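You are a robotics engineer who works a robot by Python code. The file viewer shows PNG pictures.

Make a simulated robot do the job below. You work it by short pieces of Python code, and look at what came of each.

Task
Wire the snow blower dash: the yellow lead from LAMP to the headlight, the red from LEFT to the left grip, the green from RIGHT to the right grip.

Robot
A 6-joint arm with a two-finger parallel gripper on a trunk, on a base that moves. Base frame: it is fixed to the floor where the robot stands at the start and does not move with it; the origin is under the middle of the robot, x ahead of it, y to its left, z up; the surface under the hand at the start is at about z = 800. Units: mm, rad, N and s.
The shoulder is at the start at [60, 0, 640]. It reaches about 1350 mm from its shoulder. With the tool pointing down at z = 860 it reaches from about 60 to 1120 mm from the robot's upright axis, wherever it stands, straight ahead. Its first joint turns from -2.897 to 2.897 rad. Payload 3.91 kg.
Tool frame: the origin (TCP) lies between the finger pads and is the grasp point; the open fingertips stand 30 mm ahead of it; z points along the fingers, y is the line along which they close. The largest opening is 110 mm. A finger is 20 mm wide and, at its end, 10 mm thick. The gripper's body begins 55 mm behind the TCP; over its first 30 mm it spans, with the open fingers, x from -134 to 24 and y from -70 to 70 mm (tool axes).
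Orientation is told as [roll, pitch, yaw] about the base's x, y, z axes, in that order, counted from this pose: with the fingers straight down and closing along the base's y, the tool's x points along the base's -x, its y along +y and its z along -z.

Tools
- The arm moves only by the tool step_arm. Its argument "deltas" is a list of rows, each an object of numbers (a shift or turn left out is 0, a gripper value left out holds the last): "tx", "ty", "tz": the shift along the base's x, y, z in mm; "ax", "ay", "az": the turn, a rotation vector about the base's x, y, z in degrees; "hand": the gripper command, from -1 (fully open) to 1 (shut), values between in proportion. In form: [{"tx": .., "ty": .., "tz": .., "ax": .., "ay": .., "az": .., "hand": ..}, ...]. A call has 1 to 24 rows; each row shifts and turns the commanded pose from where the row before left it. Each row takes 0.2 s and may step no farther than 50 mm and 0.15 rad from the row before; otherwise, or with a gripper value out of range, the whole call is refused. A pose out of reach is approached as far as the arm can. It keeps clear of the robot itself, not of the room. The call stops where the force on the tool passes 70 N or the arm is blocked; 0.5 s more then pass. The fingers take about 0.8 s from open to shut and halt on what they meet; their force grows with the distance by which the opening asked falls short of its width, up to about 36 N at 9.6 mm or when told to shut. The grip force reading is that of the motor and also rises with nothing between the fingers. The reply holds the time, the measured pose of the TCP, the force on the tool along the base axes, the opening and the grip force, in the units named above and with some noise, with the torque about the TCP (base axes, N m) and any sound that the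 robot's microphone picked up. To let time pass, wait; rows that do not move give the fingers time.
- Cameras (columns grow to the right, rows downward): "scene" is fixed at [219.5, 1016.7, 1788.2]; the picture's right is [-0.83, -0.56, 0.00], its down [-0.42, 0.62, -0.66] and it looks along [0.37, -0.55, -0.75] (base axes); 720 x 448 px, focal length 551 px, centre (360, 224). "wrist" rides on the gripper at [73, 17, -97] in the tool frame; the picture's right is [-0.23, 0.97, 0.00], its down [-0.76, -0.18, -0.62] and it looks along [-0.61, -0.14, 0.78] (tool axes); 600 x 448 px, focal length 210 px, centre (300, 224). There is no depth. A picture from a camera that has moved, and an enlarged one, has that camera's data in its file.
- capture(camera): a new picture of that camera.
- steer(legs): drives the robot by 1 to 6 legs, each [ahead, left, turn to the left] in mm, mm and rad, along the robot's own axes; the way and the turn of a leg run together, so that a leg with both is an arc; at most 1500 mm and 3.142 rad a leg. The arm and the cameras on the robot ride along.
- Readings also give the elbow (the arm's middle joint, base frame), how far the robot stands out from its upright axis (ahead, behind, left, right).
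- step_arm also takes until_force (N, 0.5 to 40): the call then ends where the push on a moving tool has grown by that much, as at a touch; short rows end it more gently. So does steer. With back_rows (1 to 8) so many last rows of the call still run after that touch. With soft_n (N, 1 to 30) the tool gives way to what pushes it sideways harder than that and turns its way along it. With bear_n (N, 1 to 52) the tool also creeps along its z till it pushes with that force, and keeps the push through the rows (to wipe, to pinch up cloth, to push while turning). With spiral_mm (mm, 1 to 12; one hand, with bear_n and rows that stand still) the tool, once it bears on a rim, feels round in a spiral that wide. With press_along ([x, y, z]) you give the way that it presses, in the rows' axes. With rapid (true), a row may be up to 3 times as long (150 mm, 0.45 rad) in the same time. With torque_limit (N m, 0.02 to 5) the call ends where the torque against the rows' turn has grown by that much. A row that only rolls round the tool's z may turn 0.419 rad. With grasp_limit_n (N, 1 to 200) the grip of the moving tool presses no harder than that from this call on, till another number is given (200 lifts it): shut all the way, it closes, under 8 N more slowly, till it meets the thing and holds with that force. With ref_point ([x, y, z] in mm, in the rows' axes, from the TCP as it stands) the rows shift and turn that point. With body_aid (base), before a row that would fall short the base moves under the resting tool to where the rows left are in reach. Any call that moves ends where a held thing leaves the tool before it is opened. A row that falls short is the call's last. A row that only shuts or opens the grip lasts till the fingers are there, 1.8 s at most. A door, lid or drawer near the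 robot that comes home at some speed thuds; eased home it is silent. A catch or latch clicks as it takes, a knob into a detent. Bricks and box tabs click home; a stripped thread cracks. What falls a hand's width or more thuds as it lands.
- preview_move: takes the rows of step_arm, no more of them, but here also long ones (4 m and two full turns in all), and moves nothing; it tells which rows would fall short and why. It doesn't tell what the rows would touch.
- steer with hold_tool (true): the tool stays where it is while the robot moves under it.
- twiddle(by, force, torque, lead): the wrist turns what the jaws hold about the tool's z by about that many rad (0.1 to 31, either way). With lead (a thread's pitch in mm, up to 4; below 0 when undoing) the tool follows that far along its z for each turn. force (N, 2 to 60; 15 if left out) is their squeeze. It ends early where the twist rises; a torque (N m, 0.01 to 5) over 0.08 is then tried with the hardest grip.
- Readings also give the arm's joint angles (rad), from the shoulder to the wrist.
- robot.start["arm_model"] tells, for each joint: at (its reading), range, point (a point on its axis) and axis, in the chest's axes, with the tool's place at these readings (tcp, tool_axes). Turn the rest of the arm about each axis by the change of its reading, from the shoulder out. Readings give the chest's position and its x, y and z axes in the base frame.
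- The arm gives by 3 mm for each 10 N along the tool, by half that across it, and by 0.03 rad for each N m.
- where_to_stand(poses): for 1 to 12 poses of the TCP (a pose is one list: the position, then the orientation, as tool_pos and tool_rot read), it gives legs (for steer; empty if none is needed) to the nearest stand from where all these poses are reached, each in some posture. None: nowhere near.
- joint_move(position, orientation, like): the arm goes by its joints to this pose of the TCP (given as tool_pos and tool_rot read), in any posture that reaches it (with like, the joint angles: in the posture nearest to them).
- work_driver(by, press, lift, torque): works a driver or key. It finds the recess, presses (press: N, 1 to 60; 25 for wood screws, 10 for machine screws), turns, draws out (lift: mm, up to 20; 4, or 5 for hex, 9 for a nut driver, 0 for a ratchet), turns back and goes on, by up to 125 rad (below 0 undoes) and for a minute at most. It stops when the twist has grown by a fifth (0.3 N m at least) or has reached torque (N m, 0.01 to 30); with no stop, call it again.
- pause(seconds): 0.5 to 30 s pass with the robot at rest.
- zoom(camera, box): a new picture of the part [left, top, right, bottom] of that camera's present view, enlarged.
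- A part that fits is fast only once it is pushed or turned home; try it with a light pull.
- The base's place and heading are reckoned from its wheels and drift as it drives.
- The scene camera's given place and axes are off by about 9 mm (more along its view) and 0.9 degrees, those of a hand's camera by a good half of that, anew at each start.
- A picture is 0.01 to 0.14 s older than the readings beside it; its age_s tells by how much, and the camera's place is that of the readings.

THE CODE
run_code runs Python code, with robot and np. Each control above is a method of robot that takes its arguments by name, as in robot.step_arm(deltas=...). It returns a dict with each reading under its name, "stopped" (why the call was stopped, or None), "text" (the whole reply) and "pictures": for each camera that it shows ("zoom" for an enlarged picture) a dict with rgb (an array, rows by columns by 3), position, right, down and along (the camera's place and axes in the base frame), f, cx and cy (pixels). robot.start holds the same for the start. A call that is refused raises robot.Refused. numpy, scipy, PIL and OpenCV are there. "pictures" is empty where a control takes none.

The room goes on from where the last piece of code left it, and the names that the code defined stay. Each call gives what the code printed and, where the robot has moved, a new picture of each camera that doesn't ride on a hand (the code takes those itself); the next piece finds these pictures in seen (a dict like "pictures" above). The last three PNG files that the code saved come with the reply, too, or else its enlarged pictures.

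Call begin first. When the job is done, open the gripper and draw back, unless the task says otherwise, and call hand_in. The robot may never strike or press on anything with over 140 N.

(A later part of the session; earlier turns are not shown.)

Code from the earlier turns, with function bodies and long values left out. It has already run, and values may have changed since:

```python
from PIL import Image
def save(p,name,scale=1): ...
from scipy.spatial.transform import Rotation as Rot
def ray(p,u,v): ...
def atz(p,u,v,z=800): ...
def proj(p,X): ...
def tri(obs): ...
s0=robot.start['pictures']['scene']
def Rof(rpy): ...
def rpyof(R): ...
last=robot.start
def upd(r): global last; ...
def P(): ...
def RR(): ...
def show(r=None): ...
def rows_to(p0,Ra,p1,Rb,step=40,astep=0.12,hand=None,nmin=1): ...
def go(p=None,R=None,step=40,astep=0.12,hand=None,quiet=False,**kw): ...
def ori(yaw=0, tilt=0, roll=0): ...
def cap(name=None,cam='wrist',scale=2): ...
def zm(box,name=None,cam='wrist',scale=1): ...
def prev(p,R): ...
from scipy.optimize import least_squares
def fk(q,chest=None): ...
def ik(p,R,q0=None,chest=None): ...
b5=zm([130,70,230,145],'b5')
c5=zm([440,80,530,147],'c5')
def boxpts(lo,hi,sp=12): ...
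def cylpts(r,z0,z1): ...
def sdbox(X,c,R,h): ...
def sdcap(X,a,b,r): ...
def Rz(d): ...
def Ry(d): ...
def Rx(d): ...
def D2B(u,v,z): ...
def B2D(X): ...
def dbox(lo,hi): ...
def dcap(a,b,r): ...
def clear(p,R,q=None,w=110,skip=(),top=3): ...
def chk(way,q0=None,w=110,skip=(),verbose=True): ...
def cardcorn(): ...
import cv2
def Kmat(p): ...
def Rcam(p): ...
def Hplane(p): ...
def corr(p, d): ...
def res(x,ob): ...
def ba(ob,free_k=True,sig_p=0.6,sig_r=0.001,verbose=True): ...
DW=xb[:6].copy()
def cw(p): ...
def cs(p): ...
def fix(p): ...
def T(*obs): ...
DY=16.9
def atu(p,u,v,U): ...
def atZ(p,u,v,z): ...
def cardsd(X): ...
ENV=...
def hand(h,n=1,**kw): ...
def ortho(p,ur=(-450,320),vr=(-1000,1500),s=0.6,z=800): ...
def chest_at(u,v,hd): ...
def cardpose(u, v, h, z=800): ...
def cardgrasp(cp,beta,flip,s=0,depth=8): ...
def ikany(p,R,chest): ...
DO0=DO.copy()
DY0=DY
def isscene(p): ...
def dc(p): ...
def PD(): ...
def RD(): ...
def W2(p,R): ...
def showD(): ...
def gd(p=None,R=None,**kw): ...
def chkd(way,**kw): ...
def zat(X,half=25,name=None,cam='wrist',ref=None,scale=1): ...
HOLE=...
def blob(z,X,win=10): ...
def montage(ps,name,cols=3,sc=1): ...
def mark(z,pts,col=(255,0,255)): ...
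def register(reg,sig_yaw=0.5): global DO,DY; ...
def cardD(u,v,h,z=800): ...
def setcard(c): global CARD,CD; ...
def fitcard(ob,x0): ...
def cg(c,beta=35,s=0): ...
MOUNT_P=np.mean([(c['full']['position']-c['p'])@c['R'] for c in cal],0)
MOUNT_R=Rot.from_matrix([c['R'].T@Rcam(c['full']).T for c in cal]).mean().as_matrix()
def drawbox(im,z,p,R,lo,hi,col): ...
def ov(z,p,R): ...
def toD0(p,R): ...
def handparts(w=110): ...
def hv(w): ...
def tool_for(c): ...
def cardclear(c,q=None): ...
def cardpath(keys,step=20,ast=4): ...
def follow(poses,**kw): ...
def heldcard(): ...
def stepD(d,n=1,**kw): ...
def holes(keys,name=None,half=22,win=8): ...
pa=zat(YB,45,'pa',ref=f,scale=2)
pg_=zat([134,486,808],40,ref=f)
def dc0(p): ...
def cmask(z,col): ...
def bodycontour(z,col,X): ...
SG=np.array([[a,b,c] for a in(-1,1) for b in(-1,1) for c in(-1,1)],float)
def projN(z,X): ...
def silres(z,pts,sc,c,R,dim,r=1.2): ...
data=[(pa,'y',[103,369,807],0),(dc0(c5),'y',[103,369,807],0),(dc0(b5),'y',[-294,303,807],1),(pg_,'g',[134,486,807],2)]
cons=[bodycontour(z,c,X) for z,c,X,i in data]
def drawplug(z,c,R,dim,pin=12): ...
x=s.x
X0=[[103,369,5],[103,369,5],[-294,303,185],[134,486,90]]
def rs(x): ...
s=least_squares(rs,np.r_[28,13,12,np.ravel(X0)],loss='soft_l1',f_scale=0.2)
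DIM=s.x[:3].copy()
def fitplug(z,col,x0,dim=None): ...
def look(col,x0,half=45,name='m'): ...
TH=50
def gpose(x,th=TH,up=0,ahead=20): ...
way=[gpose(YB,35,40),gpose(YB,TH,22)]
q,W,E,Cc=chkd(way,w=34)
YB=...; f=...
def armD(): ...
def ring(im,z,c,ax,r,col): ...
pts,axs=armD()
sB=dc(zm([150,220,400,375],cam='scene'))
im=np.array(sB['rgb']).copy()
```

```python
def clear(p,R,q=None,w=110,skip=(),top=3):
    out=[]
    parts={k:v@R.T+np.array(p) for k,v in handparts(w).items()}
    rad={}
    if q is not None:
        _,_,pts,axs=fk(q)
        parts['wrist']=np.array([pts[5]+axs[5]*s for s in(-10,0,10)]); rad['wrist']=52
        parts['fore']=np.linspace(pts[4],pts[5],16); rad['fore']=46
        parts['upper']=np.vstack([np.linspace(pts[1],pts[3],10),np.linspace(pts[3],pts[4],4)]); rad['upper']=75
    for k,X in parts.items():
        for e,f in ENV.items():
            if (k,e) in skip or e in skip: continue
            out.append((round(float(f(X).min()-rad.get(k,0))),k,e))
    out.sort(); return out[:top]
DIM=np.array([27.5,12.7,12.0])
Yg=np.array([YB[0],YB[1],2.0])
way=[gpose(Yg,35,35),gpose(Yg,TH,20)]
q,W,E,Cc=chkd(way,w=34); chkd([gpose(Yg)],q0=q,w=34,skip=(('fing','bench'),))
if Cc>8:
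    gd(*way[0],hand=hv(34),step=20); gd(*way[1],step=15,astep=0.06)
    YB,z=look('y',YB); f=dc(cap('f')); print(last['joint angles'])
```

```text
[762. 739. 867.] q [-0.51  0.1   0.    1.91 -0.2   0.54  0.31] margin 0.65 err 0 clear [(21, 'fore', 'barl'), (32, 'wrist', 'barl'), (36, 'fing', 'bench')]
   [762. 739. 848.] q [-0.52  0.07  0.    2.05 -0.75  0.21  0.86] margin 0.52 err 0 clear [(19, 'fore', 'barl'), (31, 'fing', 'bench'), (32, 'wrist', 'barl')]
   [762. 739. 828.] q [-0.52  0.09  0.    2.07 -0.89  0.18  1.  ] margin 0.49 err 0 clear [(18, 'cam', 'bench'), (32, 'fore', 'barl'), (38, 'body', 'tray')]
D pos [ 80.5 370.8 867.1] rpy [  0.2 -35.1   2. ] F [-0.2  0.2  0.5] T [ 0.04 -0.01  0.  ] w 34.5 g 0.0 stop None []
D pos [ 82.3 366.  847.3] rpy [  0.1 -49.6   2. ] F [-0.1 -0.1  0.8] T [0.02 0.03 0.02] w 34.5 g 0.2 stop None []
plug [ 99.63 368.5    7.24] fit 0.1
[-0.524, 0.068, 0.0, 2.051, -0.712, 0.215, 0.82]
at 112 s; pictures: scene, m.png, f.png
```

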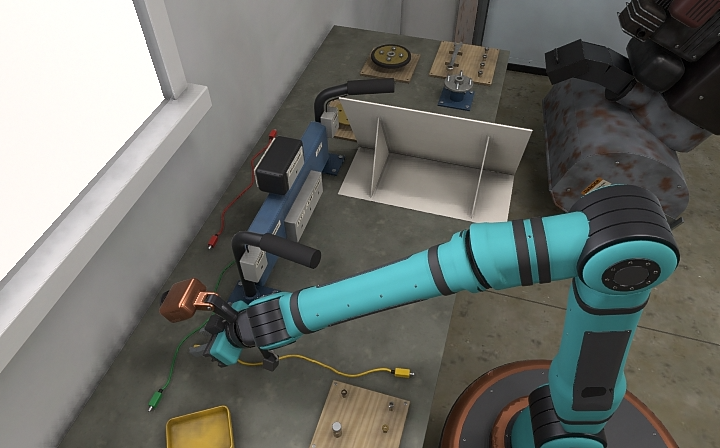

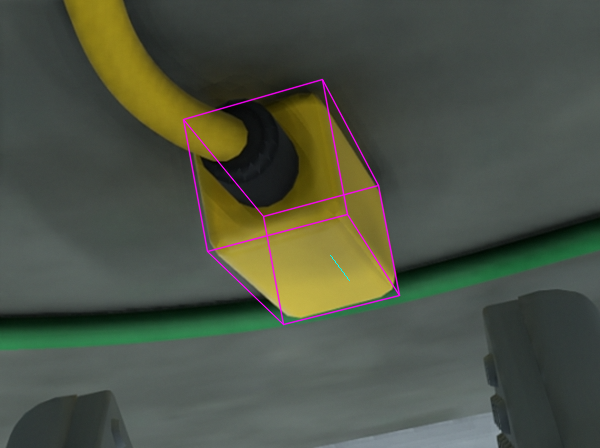

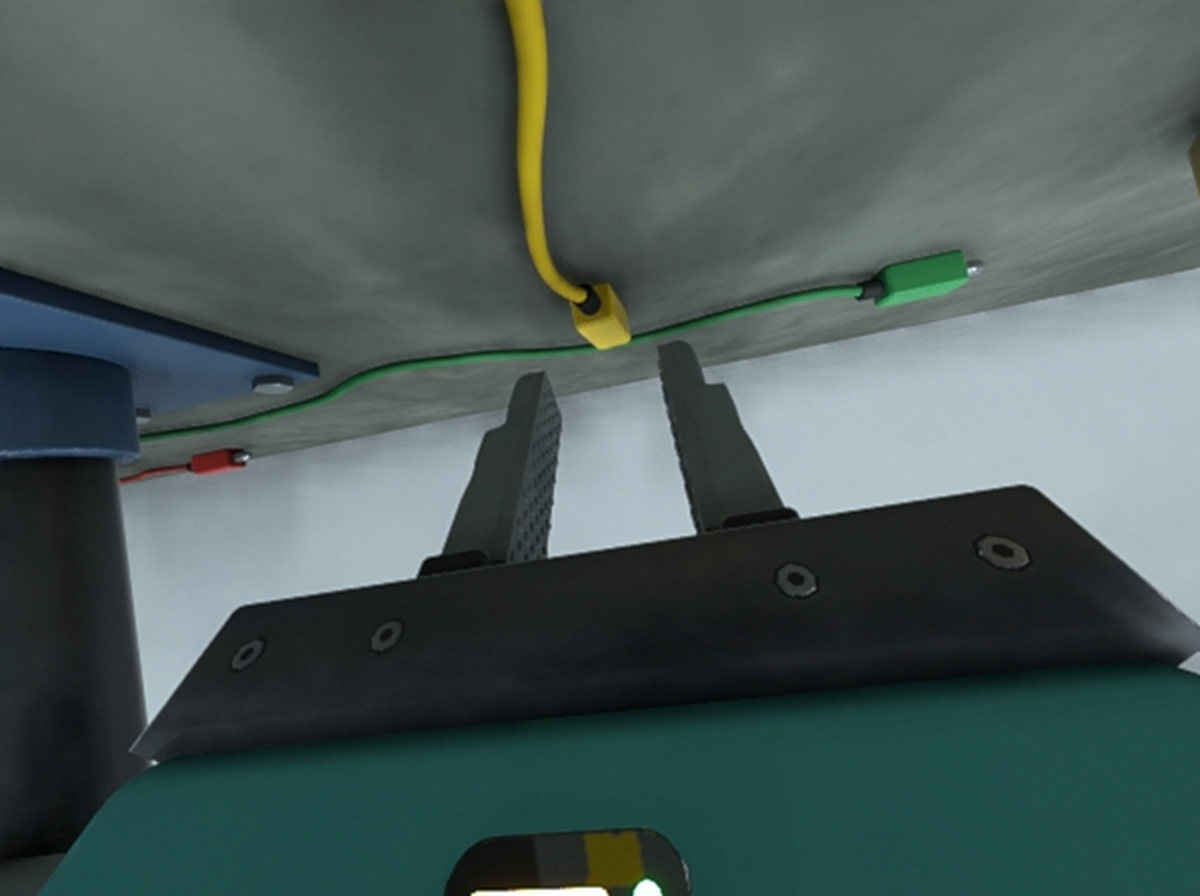

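```python
Yg=np.array([101,368.5,5.0])
gd(*gpose(Yg,TH,8),step=6,astep=0.03)
r=stepD([0,0,-12],10,until_force=2.5); zt_=PD()[2]
upd(robot.pause(seconds=0.5)); showD()
f=dc(cap()); z=zat([101,368,806],45,'z',ref=f,scale=2)
```

```text
D pos [ 80.2 366.9 837.4] rpy [  0.2 -50.3   4.7] F [ 0.  -0.3 -0.1] T [0.04 0.01 0.04] w 34.5 g 0.1 stop None []
D pos [ 79.6 365.4 826.1] rpy [  0.1 -50.3   4.7] F [-0.2 -0.2  2.6] T [-0.   -0.01 -0.03] w 34.5 g 0.0 stop stopped in row 10: the force on the tool changed by as much as was asked; the commanded pose now lies on the row's line, as far along as the tool got []
D pos [ 79.6 365.4 826.1] rpy [  0.1 -50.3   4.7] F [-0.   0.2  1. ] T [-0.02 -0.04 -0.01] w 34.5 g 0.1 stop None []
at 116 s; pictures: scene, z.png
```

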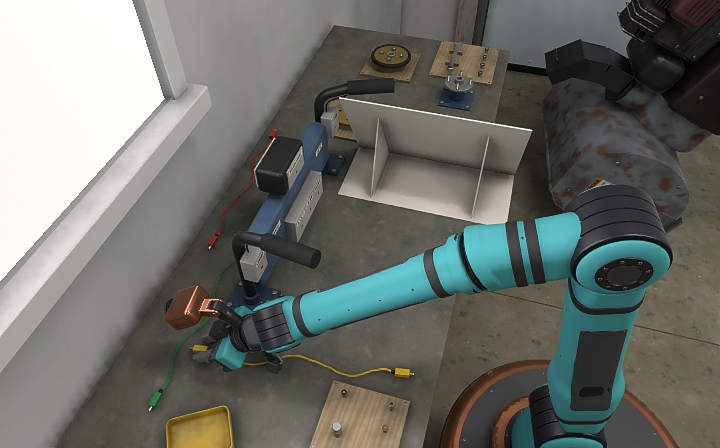

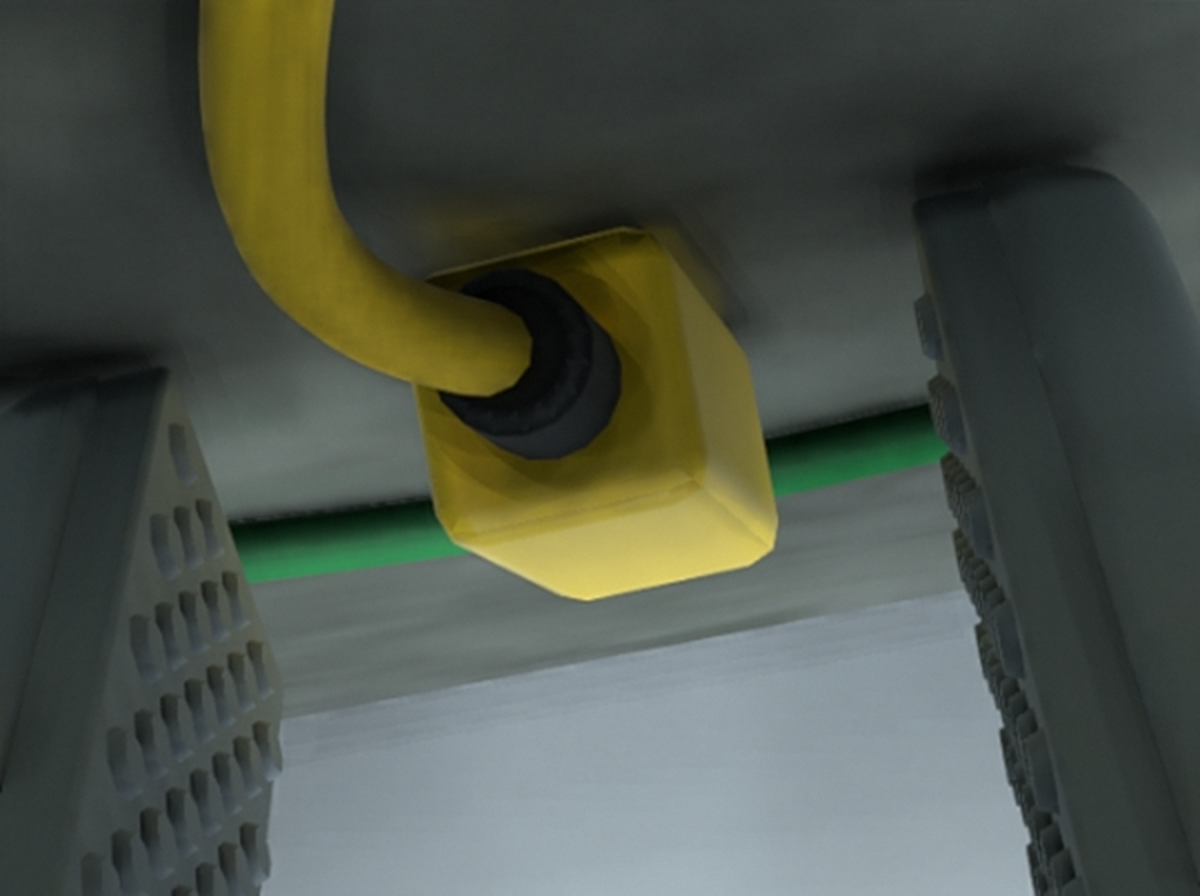

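```python
stepD([0.5,0.7,0.8],1)
r=upd(robot.step_arm(deltas=[dict(hand=hv(w)) for w in (26,20,16,13,10)]+[dict(hand=1)]*2)); showD()
upd(robot.pause(seconds=0.5))
def toolcam(z):
    # camera of a wrist picture in the tool frame (calibrated mount)
    Rm=MOUNT_R@Rot.from_rotvec(DW[3:6]).as_matrix(); q=dict(z); q['position']=MOUNT_P+MOUNT_R@DW[:3]; q['right'],q['down'],q['along']=Rm.T; return q
def plugT(th=TH,ahead=21,dz=-20.8):
    R=ori(0,th); return R.T@np.array([ahead,0,dz]),R.T
cT,RT=plugT(); print(cT)
uv=proj(toolcam(dict(f=209.8,cx=300,cy=224)),cT); print(uv)
GBOX=[int(uv[0])-40,int(uv[1])-30,int(uv[0])+40,int(uv[1])+30]
g0=zm(GBOX); sB0=zat([101,368,806],30,cam='scene',ref=dc(s0))
stepD([0,0,15],3); upd(robot.pause(seconds=0.5))
g1=zm(GBOX); sB=zat([101,368,821],30,cam='scene',ref=dc(s0))
montage([drawplug(toolcam(g0),cT,RT,DIM,10),drawplug(toolcam(g1),cT,RT,DIM,10),sB0,drawplug(sB,PD()+RD()@cT,RD()@RT,DIM,10)],'m',2,1.2)
```

```text
D pos [ 79.9 365.4 826.4] rpy [  0.2 -50.3   4.6] F [ 0.3 -0.3  0.3] T [ 0.02  0.02 -0.01] w 34.5 g 0.2 stop None []
D pos [ 79.9 366.6 827.4] rpy [ -0.1 -50.2   4.8] F [-0.2 -0.4  0.2] T [0.01 0.01 0.  ] w 11.8 g 34.8 stop None []
[ 2.44  0.   29.46]
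[304.54 190.84]
D pos [ 80.7 367.8 842.6] rpy [  0.1 -50.    4.8] F [-0.8  0.6 -0.2] T [-0.    0.05 -0.01] w 11.8 g 35.9 stop None []
at 121 s; pictures: scene, m.png
```

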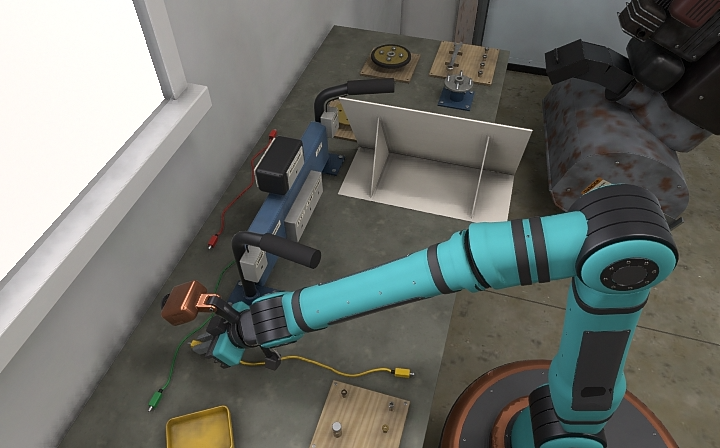

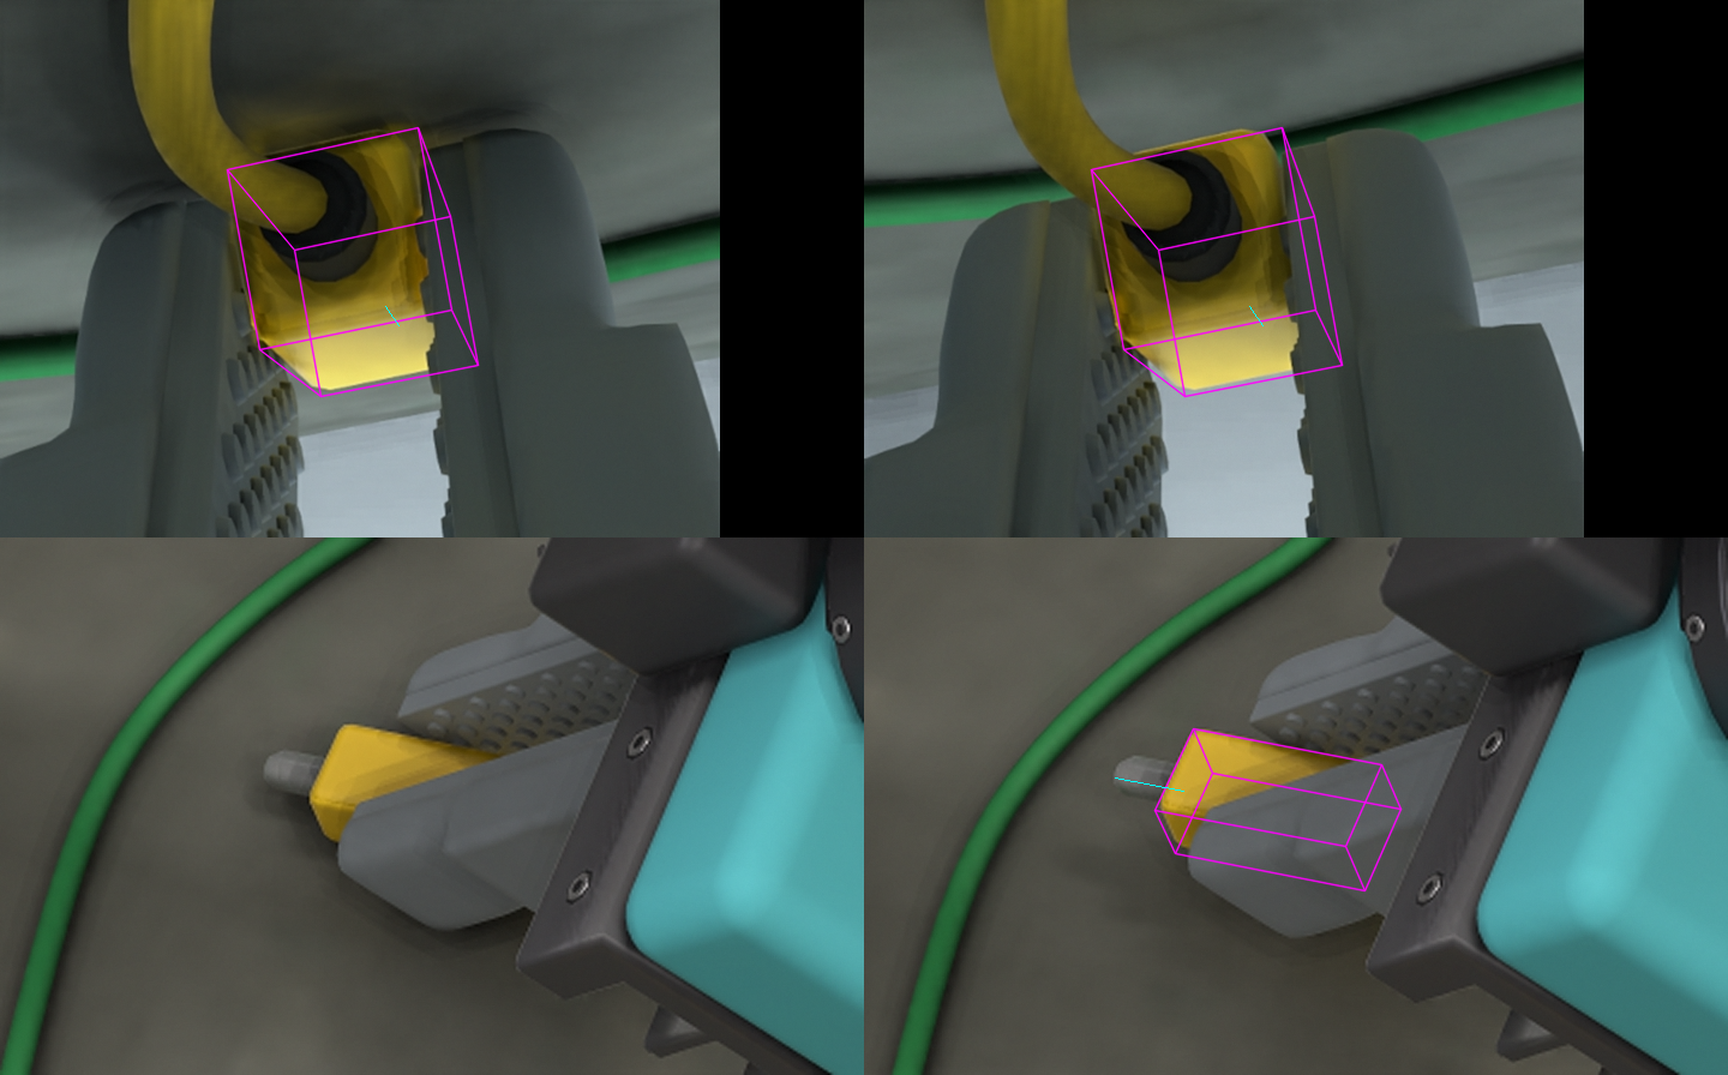

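```python
DIM=np.array([27.5,12,12.]); PIN=10
cT,RT=plugT(TH,21,-21.1)
def tipT(): return cT+RT[:,0]*(DIM[0]/2+PIN)
def ipose(hole,gap,roll=0,yaw=0,pitch=0,off=(0,0)):
    Rp=Rz(yaw)@Ry(pitch)@Rx(roll); R=Rp@RT.T
    tip=np.array(HOLE[hole] if isinstance(hole,str) else hole,float)+[-gap,off[0],off[1]]
    return tip-R@tipT(),R
way=[([30,375,850],ori(0,48)),([-90,370,880],ori(-5,42)),([-200,330,900],ori(-12,40)),([-200,170,900],ori(-12,42)),([-120,30,900],ori(0,48)),ipose('LAMP',35,off=(0,-12))]
q,W,E,Cc=chkd(way,w=12); chkd([ipose('LAMP',-10)],q0=q,w=12)
if Cc>10:
    for wv in way[:4]: gd(*wv,step=20,astep=0.06)
    f=dc(cap('f'))
```

```text
[710. 731. 850.] q [-0.57  0.    0.    2.12 -0.77  0.28  0.93] margin 0.45 err 0 clear [(18, 'fing', 'bench'), (33, 'fore', 'barl'), (36, 'cam', 'bench')]
   [597. 691. 880.] q [-0.64 -0.2   0.    2.22 -0.6   0.51  0.87] margin 0.34 err 0 clear [(14, 'cam', 'board'), (34, 'fing', 'bench'), (52, 'wrist', 'barl')]
   [503. 620. 900.] q [-0.67 -0.41  0.    2.33 -0.58  0.69  0.93] margin 0.23 err 0 clear [(12, 'copper', 'barl'), (19, 'fing', 'board'), (56, 'cam', 'board')]
   [551. 467. 900.] q [-0.18 -0.46  0.    2.37 -0.12  0.5   0.17] margin 0.19 err 0 clear [(7, 'copper', 'barl'), (71, 'fing', 'bench'), (80, 'body', 'barl')]
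   [669. 357. 900.] q [ 0.2  -0.23  0.    2.24  0.83  0.51 -1.12] margin 0.21 err 0 clear [(67, 'copper', 'barl'), (71, 'fing', 'bench'), (105, 'cam', 'bench')]
   [716. 340. 876.] q [ 0.22 -0.13  0.    2.21  1.01  0.47 -1.32] margin 0.33 err 0 clear [(49, 'fing', 'bench'), (50, 'fing', 'jbox'), (58, 'copper', 'lamp')]
   [759. 354. 888.] q [ 0.18 -0.07  0.    2.13  0.95  0.45 -1.23] margin 0.39 err 0 clear [(5, 'fing', 'jbox'), (13, 'copper', 'lamp'), (32, 'fing', 'dash')]
at 121 s; pictures: none, as the robot has not moved
```

```python
way=[([30,375,855],ori(0,48)),([-90,375,900],ori(-5,42)),([-225,345,925],ori(-8,40)),([-230,170,910],ori(-10,42)),([-130,30,900],ori(0,48)),ipose('LAMP',35,off=(0,-12))]
q,W,E,Cc=chkd(way,w=12)
if Cc>10:
    for wv in way[:4]: gd(*wv,step=20,astep=0.06)
    f=dc(cap('f'))
```

```text
[710. 731. 855.] q [-0.57 -0.    0.    2.11 -0.75  0.29  0.91] margin 0.45 err 0 clear [(20, 'fing', 'bench'), (32, 'fore', 'barl'), (37, 'cam', 'bench')]
   [595. 695. 900.] q [-0.65 -0.21  0.    2.19 -0.57  0.55  0.84] margin 0.37 err 0 clear [(23, 'cam', 'board'), (42, 'fing', 'bench'), (49, 'wrist', 'barl')]
   [475. 627. 925.] q [-0.72 -0.47  0.    2.32 -0.53  0.74  0.85] margin 0.25 err 0 clear [(23, 'copper', 'barl'), (37, 'fing', 'board'), (76, 'cam', 'board')]
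   [522. 458. 910.] q [-0.15 -0.53  0.    2.39 -0.03  0.55  0.04] margin 0.18 err 0 clear [(29, 'copper', 'barl'), (86, 'fing', 'bench'), (97, 'body', 'barl')]
   [659. 354. 900.] q [ 0.22 -0.25  0.    2.26  0.83  0.52 -1.13] margin 0.19 err 0 clear [(72, 'fing', 'bench'), (94, 'cam', 'bench'), (101, 'fing', 'jbox')]
   [716. 340. 876.] q [ 0.22 -0.13  0.    2.21  1.01  0.47 -1.32] margin 0.32 err 0 clear [(49, 'fing', 'bench'), (50, 'fing', 'jbox'), (58, 'copper', 'lamp')]
D pos [ 30.6 372.5 852.7] rpy [ -0.1 -48.1   0.2] F [ 0.9 -0.6 -1.2] T [0.03 0.01 0.  ] w 11.8 g 35.3 stop None []
D pos [-91.5 375.4 901.1] rpy [  0.2 -42.   -5.3] F [-0.5 -0.3 -0.3] T [ 0.01 -0.   -0.01] w 11.8 g 35.3 stop None []
D pos [-222.5  346.3  927.9] rpy [ -0.4 -40.1  -7.4] F [-0.4  1.2 -0.6] T [0.   0.   0.02] w 11.8 g 35.7 stop None []
D pos [-233.4  168.5  910.3] rpy [  0.2 -42.1 -10.1] F [-0.6 -0.1 -0.9] T [ 0.    0.   -0.03] w 11.8 g 35.2 stop None []
at 129 s; pictures: scene, f.png
```

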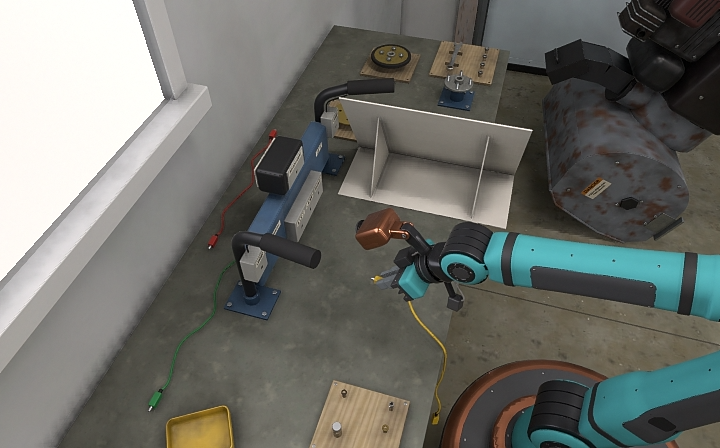

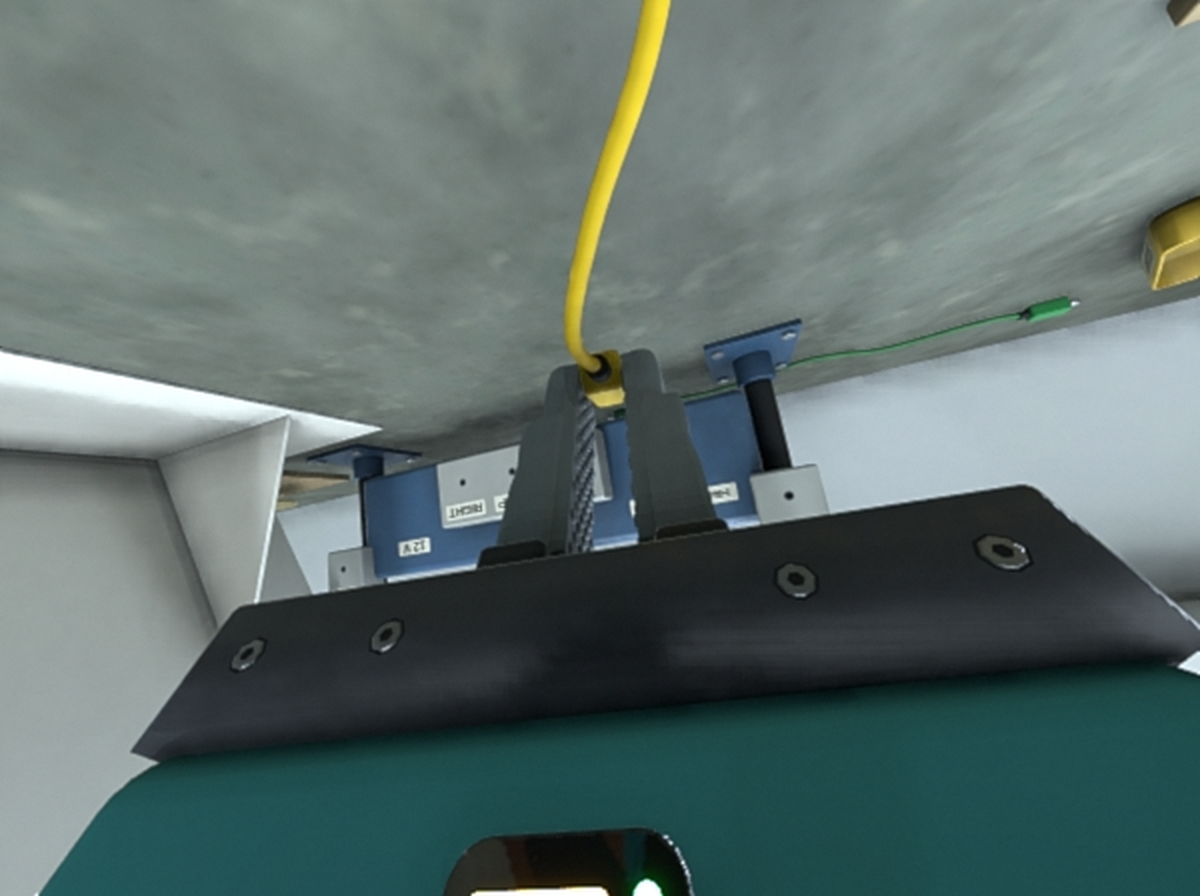

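```python
sB=dc(zm([340,250,520,448],'sB',cam='scene',scale=1.5))
print(atz(dc(s0),445,355,802),atz(dc(s0),437,385,802),atu(s0,436,418,-368))
```

```text
[-365.07  241.65  802.  ] [-362.33  308.07  802.  ] [-368.    523.89 1161.53]
at 132 s; pictures: sB.png
```

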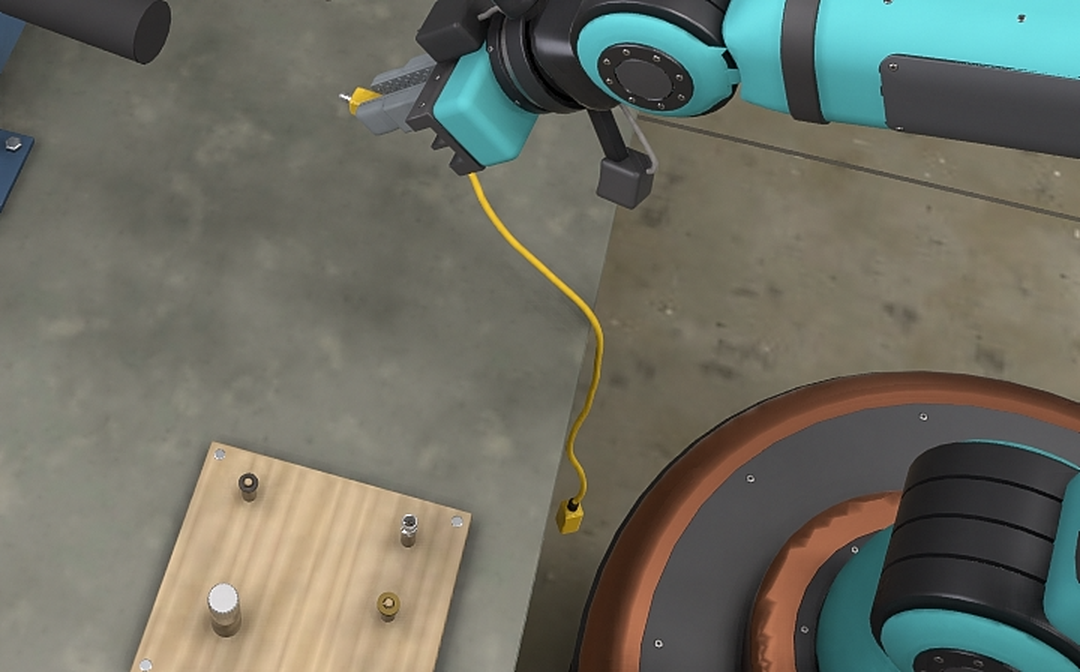

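```python
way=[([-260,190,1050],ori(-5,42)),([-270,190,1260],ori(0,42))]
q,W,E,Cc=chkd(way,w=12)
for wv in way:
    r=gd(*wv,step=12,astep=0.06,until_force=4)
    if r['stopped']: break
upd(robot.pause(seconds=1.5))
sB=dc(zm([330,170,560,448],'sB',cam='scene',scale=1.5)); f=dc(cap('f'))
```

```text
[ 488.  468. 1050.] q [-0.18 -0.6   0.    2.17  0.04  0.84 -0.06] margin 0.21 err 0 clear [(68, 'copper', 'barl'), (105, 'fing', 'bench'), (117, 'body', 'barl')]
   [ 478.  465. 1260.] q [-0.12 -0.52  0.    1.73  0.13  1.21 -0.18] margin 0.44 err 0 clear [(118, 'fing', 'barl'), (157, 'copper', 'barl'), (165, 'body', 'barl')]
D pos [-260.3  191.4 1048.7] rpy [ -0.1 -41.6  -5.6] F [ 0.1  0.3 -1.5] T [-0.02  0.03 -0.01] w 11.8 g 35.5 stop None []
D pos [-269.  191. 1258.] rpy [  0.4 -42.   -0.3] F [-0.4 -0.2 -0.1] T [0.03 0.01 0.01] w 11.8 g 35.6 stop None []
at 150 s; pictures: scene, sB.png, f.png
```

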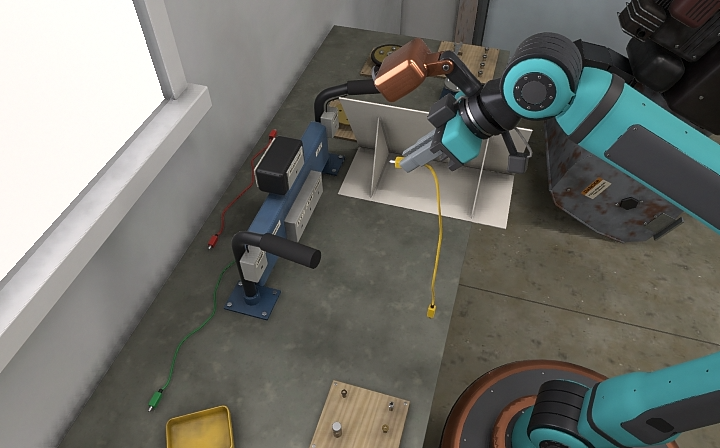

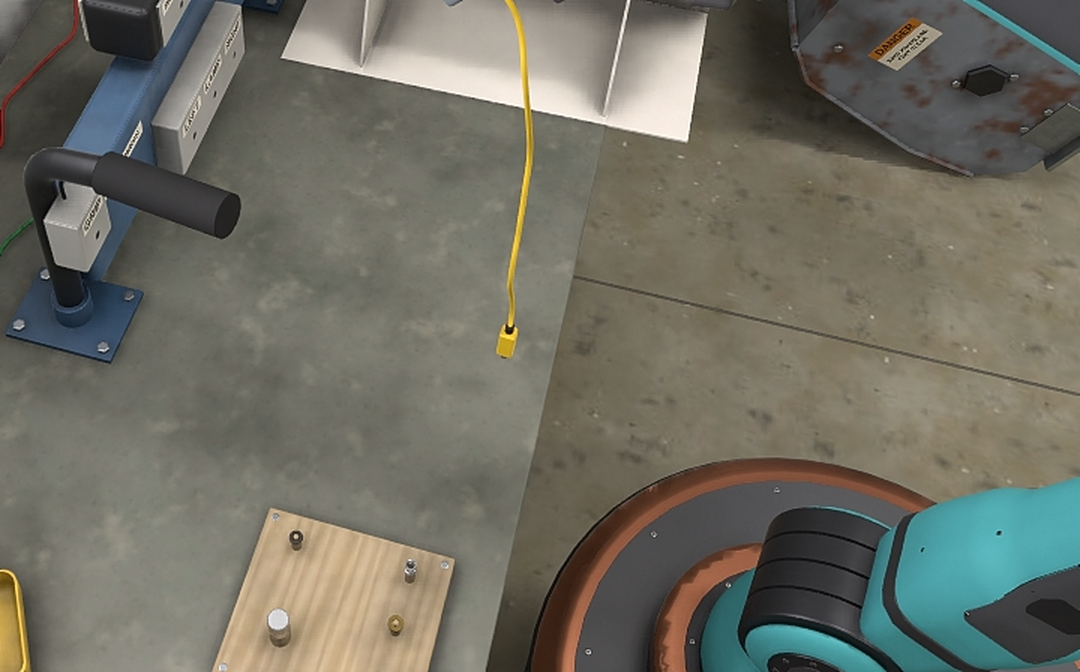

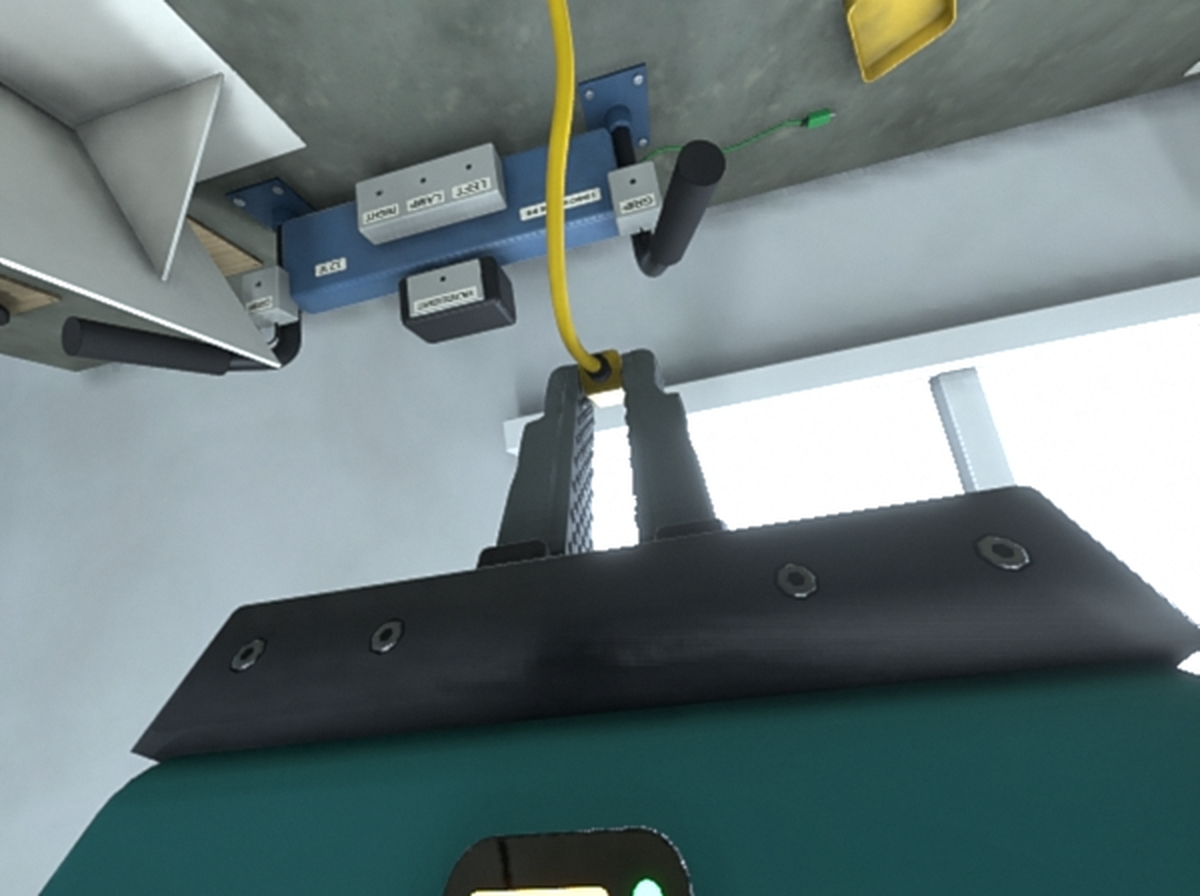

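```python
def atv(p,u,v,V):
    o,d=ray(p,u,v); return o+d*(V-o[1])/d[1]
print([atv(sB,506/1.5,343/1.5,V) for V in (180,190,200)])
way=[([-145,300,1260],ori(0,45)),([-145,295,1215],ori(0,45)),([-145,240,1175],ori(0,45))]
q,W,E,Cc=chkd(way,w=12)
gd(*way[0],step=12); upd(robot.pause(seconds=2)); a=dc(zm([300,240,480,420],cam='scene'))
gd(*way[1],step=8); gd(*way[2],step=8); upd(robot.pause(seconds=0.5)); b=dc(zm([300,240,480,420],cam='scene'))
montage([a,b],'m',2)
```

```text
[array([-320.15,  180.  ,  845.5 ]), array([-320.84,  190.  ,  860.74]), array([-321.53,  200.  ,  875.97])]
   [ 565.  607. 1260.] q [-0.49 -0.34  0.    1.64 -0.15  1.07  0.2 ] margin 0.83 err 0 clear [(166, 'fing', 'barl'), (224, 'upper', 'bench'), (231, 'body', 'barl')]
   [ 566.  603. 1215.] q [-0.47 -0.36  0.    1.75 -0.14  0.99  0.2 ] margin 0.82 err 0 clear [(121, 'fing', 'barl'), (190, 'body', 'barl'), (213, 'cam', 'barl')]
   [ 583.  550. 1175.] q [-0.32 -0.39  0.    1.84 -0.02  0.91  0.02] margin 0.73 err 0 clear [(81, 'fing', 'barl'), (155, 'body', 'barl'), (182, 'cam', 'barl')]
D pos [-144.3  300.1 1260. ] rpy [ -0.2 -44.8   0.2] F [ 0.3 -0.3  0.5] T [-0.01  0.01  0.  ] w 11.8 g 35.6 stop None []
D pos [-145.6  294.5 1215.1] rpy [ -0.  -45.3   0.1] F [-0.   0.2  0. ] T [ 0.01 -0.    0.04] w 11.8 g 35.1 stop None []
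D pos [-145.8  240.1 1174.9] rpy [  0.1 -45.3   0.1] F [ 0.2 -0.5 -0.1] T [ 0.02 -0.01 -0.01] w 11.8 g 35.0 stop None []
at 161 s; pictures: scene, m.png
```

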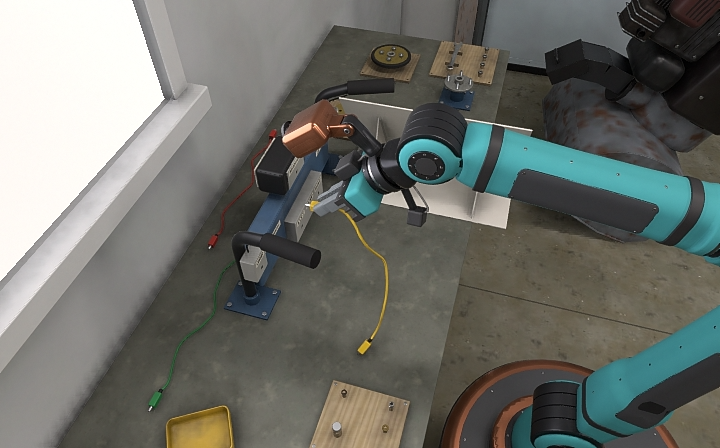

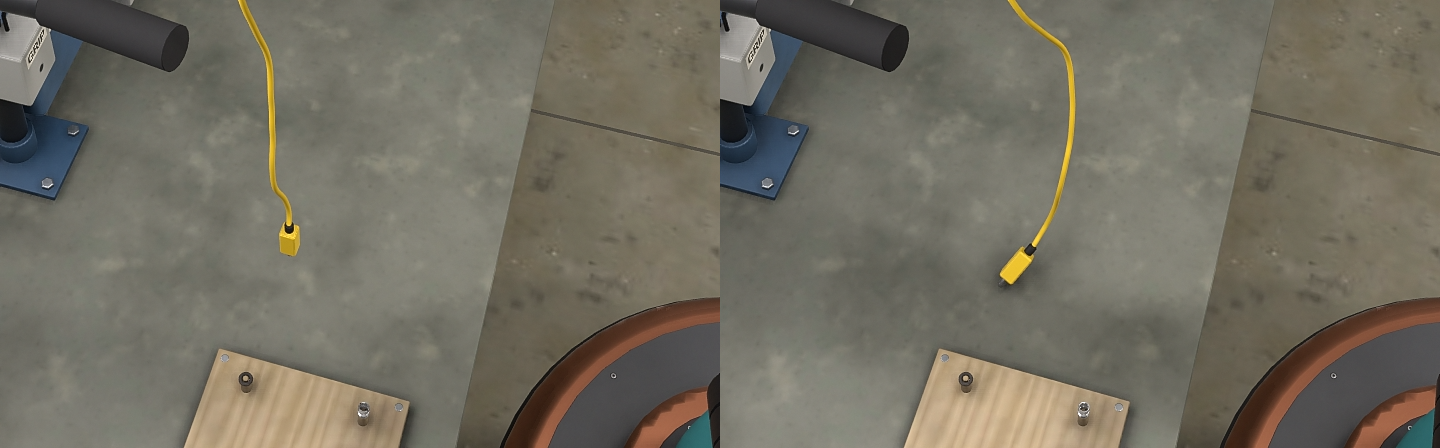

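```python
way=[([-130,100,1120],ori(0,47)),([-120,15,1040],ori(0,50)),([-105,-20,940],ori(0,50)),ipose('LAMP',35,off=(0,-12))]
q,W,E,Cc=chkd(way,w=12)
for wv in way: gd(*wv,step=15)
upd(robot.pause(seconds=0.5)); f=dc(cap('f')); z=zat(HOLE['LAMP'],40,ref=f); g1=zm(GBOX)
montage([mark(z,[HOLE['LAMP']]),drawplug(toolcam(g1),cT,RT,DIM,10)],'m',2)
```

```text
[ 639.  421. 1120.] q [ 0.05 -0.35  0.    1.92  0.35  0.82 -0.49] margin 0.65 err 0 clear [(77, 'fing', 'barl'), (147, 'body', 'barl'), (176, 'cam', 'barl')]
   [ 673.  343. 1040.] q [ 0.23 -0.28  0.    2.03  0.65  0.71 -0.89] margin 0.54 err 0 clear [(113, 'fing', 'lamp'), (117, 'body', 'card'), (136, 'fing', 'card')]
   [698. 314. 940.] q [ 0.28 -0.19  0.    2.14  0.86  0.59 -1.17] margin 0.43 err 0 clear [(53, 'body', 'card'), (75, 'flange', 'card'), (78, 'fing', 'jbox')]
   [716. 340. 876.] q [ 0.22 -0.13  0.    2.21  1.01  0.47 -1.31] margin 0.36 err 0 clear [(49, 'fing', 'bench'), (50, 'fing', 'jbox'), (58, 'copper', 'lamp')]
D pos [-132.4   98.  1120.8] rpy [ -0.5 -46.8   0.6] F [ 1.   0.2 -0.2] T [-0.03  0.01  0.03] w 11.8 g 35.4 stop None []
D pos [-116.2   17.3 1039.6] rpy [  0.2 -49.6  -0.3] F [-0.2 -0.7 -0.4] T [ 0.02 -0.01  0.05] w 11.8 g 35.4 stop None []
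D pos [-106.1  -21.6  940.8] rpy [ -0.3 -50.1   0.1] F [0.6 0.5 0.1] T [0.   0.01 0.01] w 11.8 g 35.3 stop None []
D pos [-79.1   0.9 875.7] rpy [  0.3 -49.9  -0.1] F [-0.  -0.1 -0.8] T [0.03 0.02 0.02] w 11.8 g 35.8 stop None []
at 170 s; pictures: scene, f.png, m.png
```

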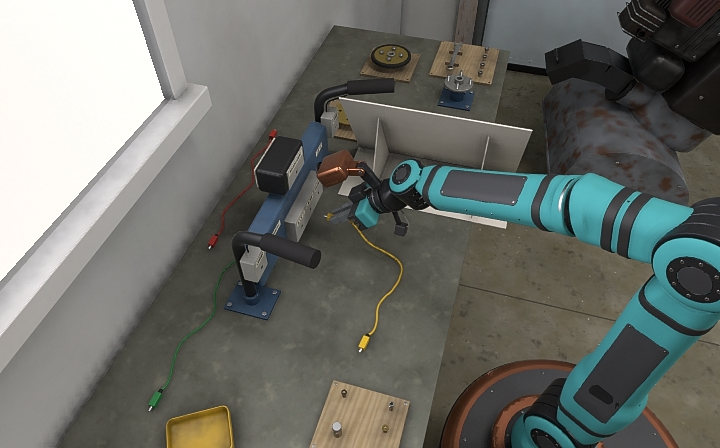

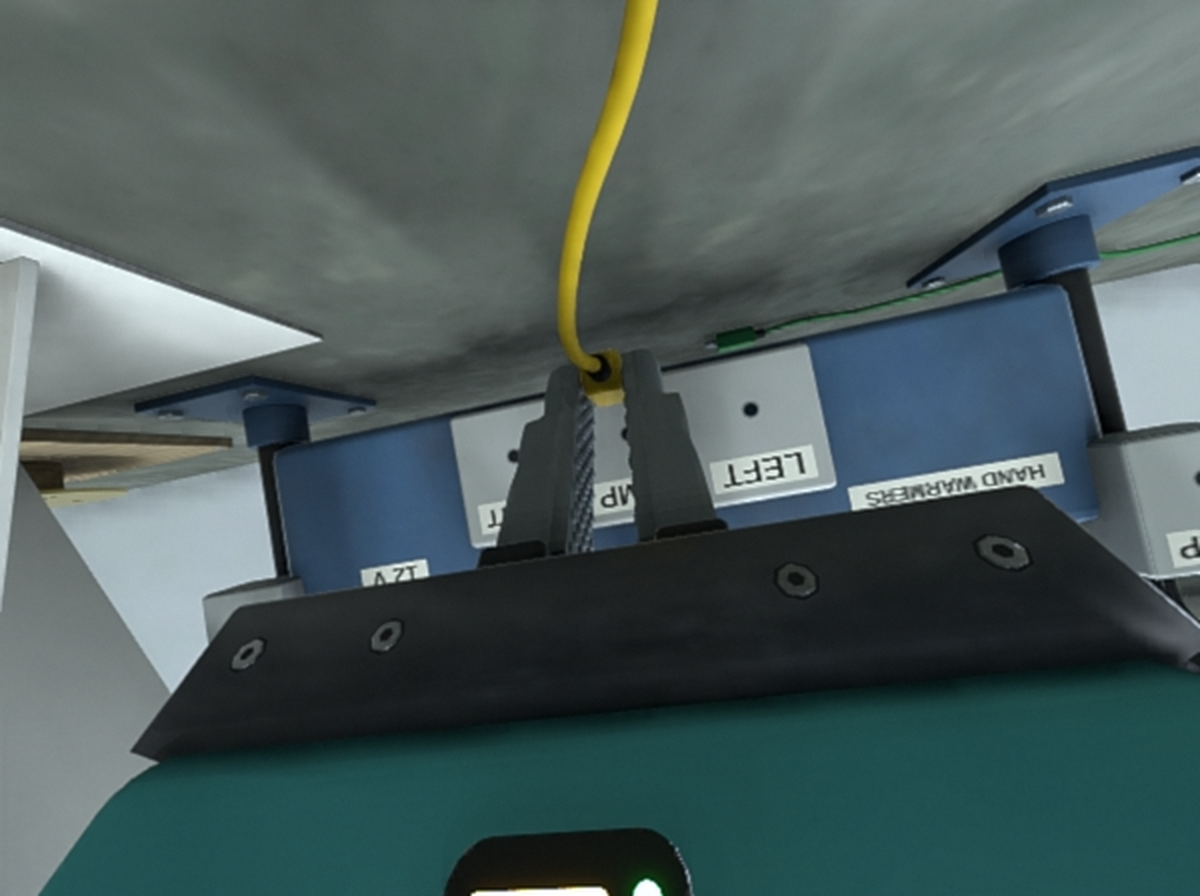

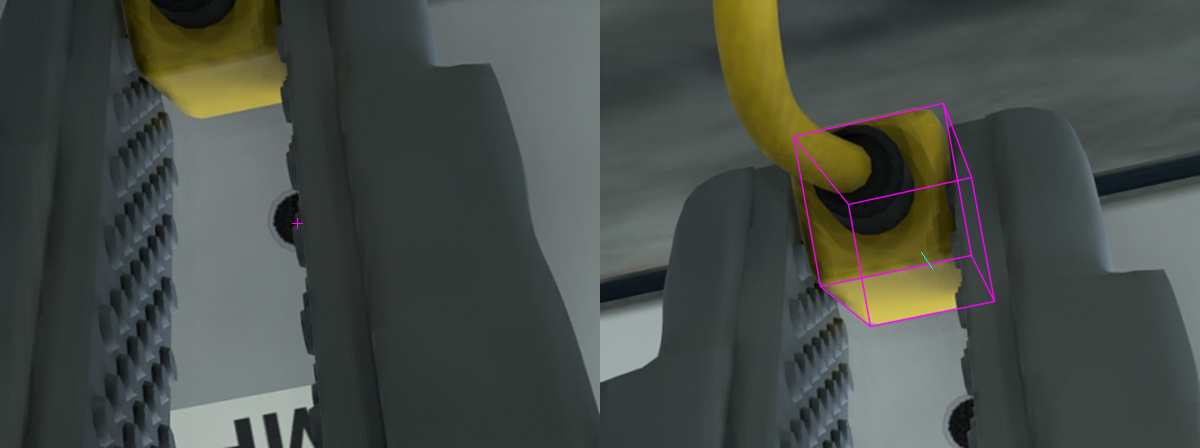

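```python
def toolfrom(z):
    tc=toolcam(z); R=Rcam(z).T@Rcam(tc); return z['position']-R@tc['position'],R
def tiperr(target,ref,half=20,win=8):
    upd(robot.pause(seconds=0.5)); z=zat(HOLE[ref],half); b=blob(z,HOLE[ref],win)
    p,R=toolfrom(z); tip=p+R@tipT(); o,d=ray(z,b[0],b[1]); H=o+d*(HOLE[ref][0]-o[0])/d[0]
    e=tip-(H+np.array(HOLE[target])-HOLE[ref]); ax=R@RT[:,0]
    print('tip-hole',e.round(2),'hole seen',(H-HOLE[ref]).round(2),'dia',round(b[2],1),'axis deg',np.degrees(ax[1:]).round(1)); return e,z
def servo(target,ref,gap=4,n=4,tol=0.45):
    for i in range(n):
        e,z=tiperr(target,ref)
        if np.linalg.norm(e[1:])<tol and abs(e[0]+gap)<2: break
        stepD([-gap-e[0],-e[1],-e[2]],2)
    return e,z
gd(*ipose('LAMP',8),step=8)
e,z=servo('LAMP','LEFT')
sB=zat([-20,0,867],30,cam='scene',ref=dc(s0))
montage([z,mark(sB,[HOLE['LAMP'],PD()+RD()@tipT()])],'m',2)
```

```text
D pos [-53.3  -0.3 887.8] rpy [  0.  -50.2  -0.1] F [ 0.3 -0.5 -0.4] T [ 0.02 -0.01 -0.03] w 11.8 g 35.8 stop None []
tip-hole [-10.96  -1.18  -0.83] hole seen [0.   1.51 0.48] dia 6.7 axis deg [-0.1  0.1]
D pos [-49.1   1.8 888.7] rpy [  0.1 -50.2  -0. ] F [-2.1  0.   0.8] T [ 0.02 -0.01  0.03] w 11.8 g 35.6 stop None []
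tip-hole [-3.06  0.91  0.63] hole seen [0.   1.02 1.1 ] dia 6.7 axis deg [-0.1  0.3]
D pos [-48.8   1.8 888.6] rpy [  0.1 -50.3  -0. ] F [-0.3  2.9  0.1] T [ 0.06 -0.03  0.12] w 11.8 g 35.2 stop None []
tip-hole [-3.35  0.76  0.62] hole seen [0.   1.44 0.02] dia 6.7 axis deg [0.  0.3]
D pos [-48.5   1.2 890. ] rpy [  0.1 -50.5   0. ] F [0.9 3.1 2.1] T [ 0.09 -0.14  0.17] w 11.8 g 35.3 stop None []
tip-hole [-3.8   0.78  0.47] hole seen [0.   0.69 0.46] dia 6.7 axis deg [0.2 0.6]
D pos [-48.5   1.2 890. ] rpy [  0.2 -50.5   0. ] F [0.  4.4 2.7] T [ 0.06 -0.12  0.2 ] w 11.8 g 35.7 stop None []
at 176 s; pictures: scene, m.png
```

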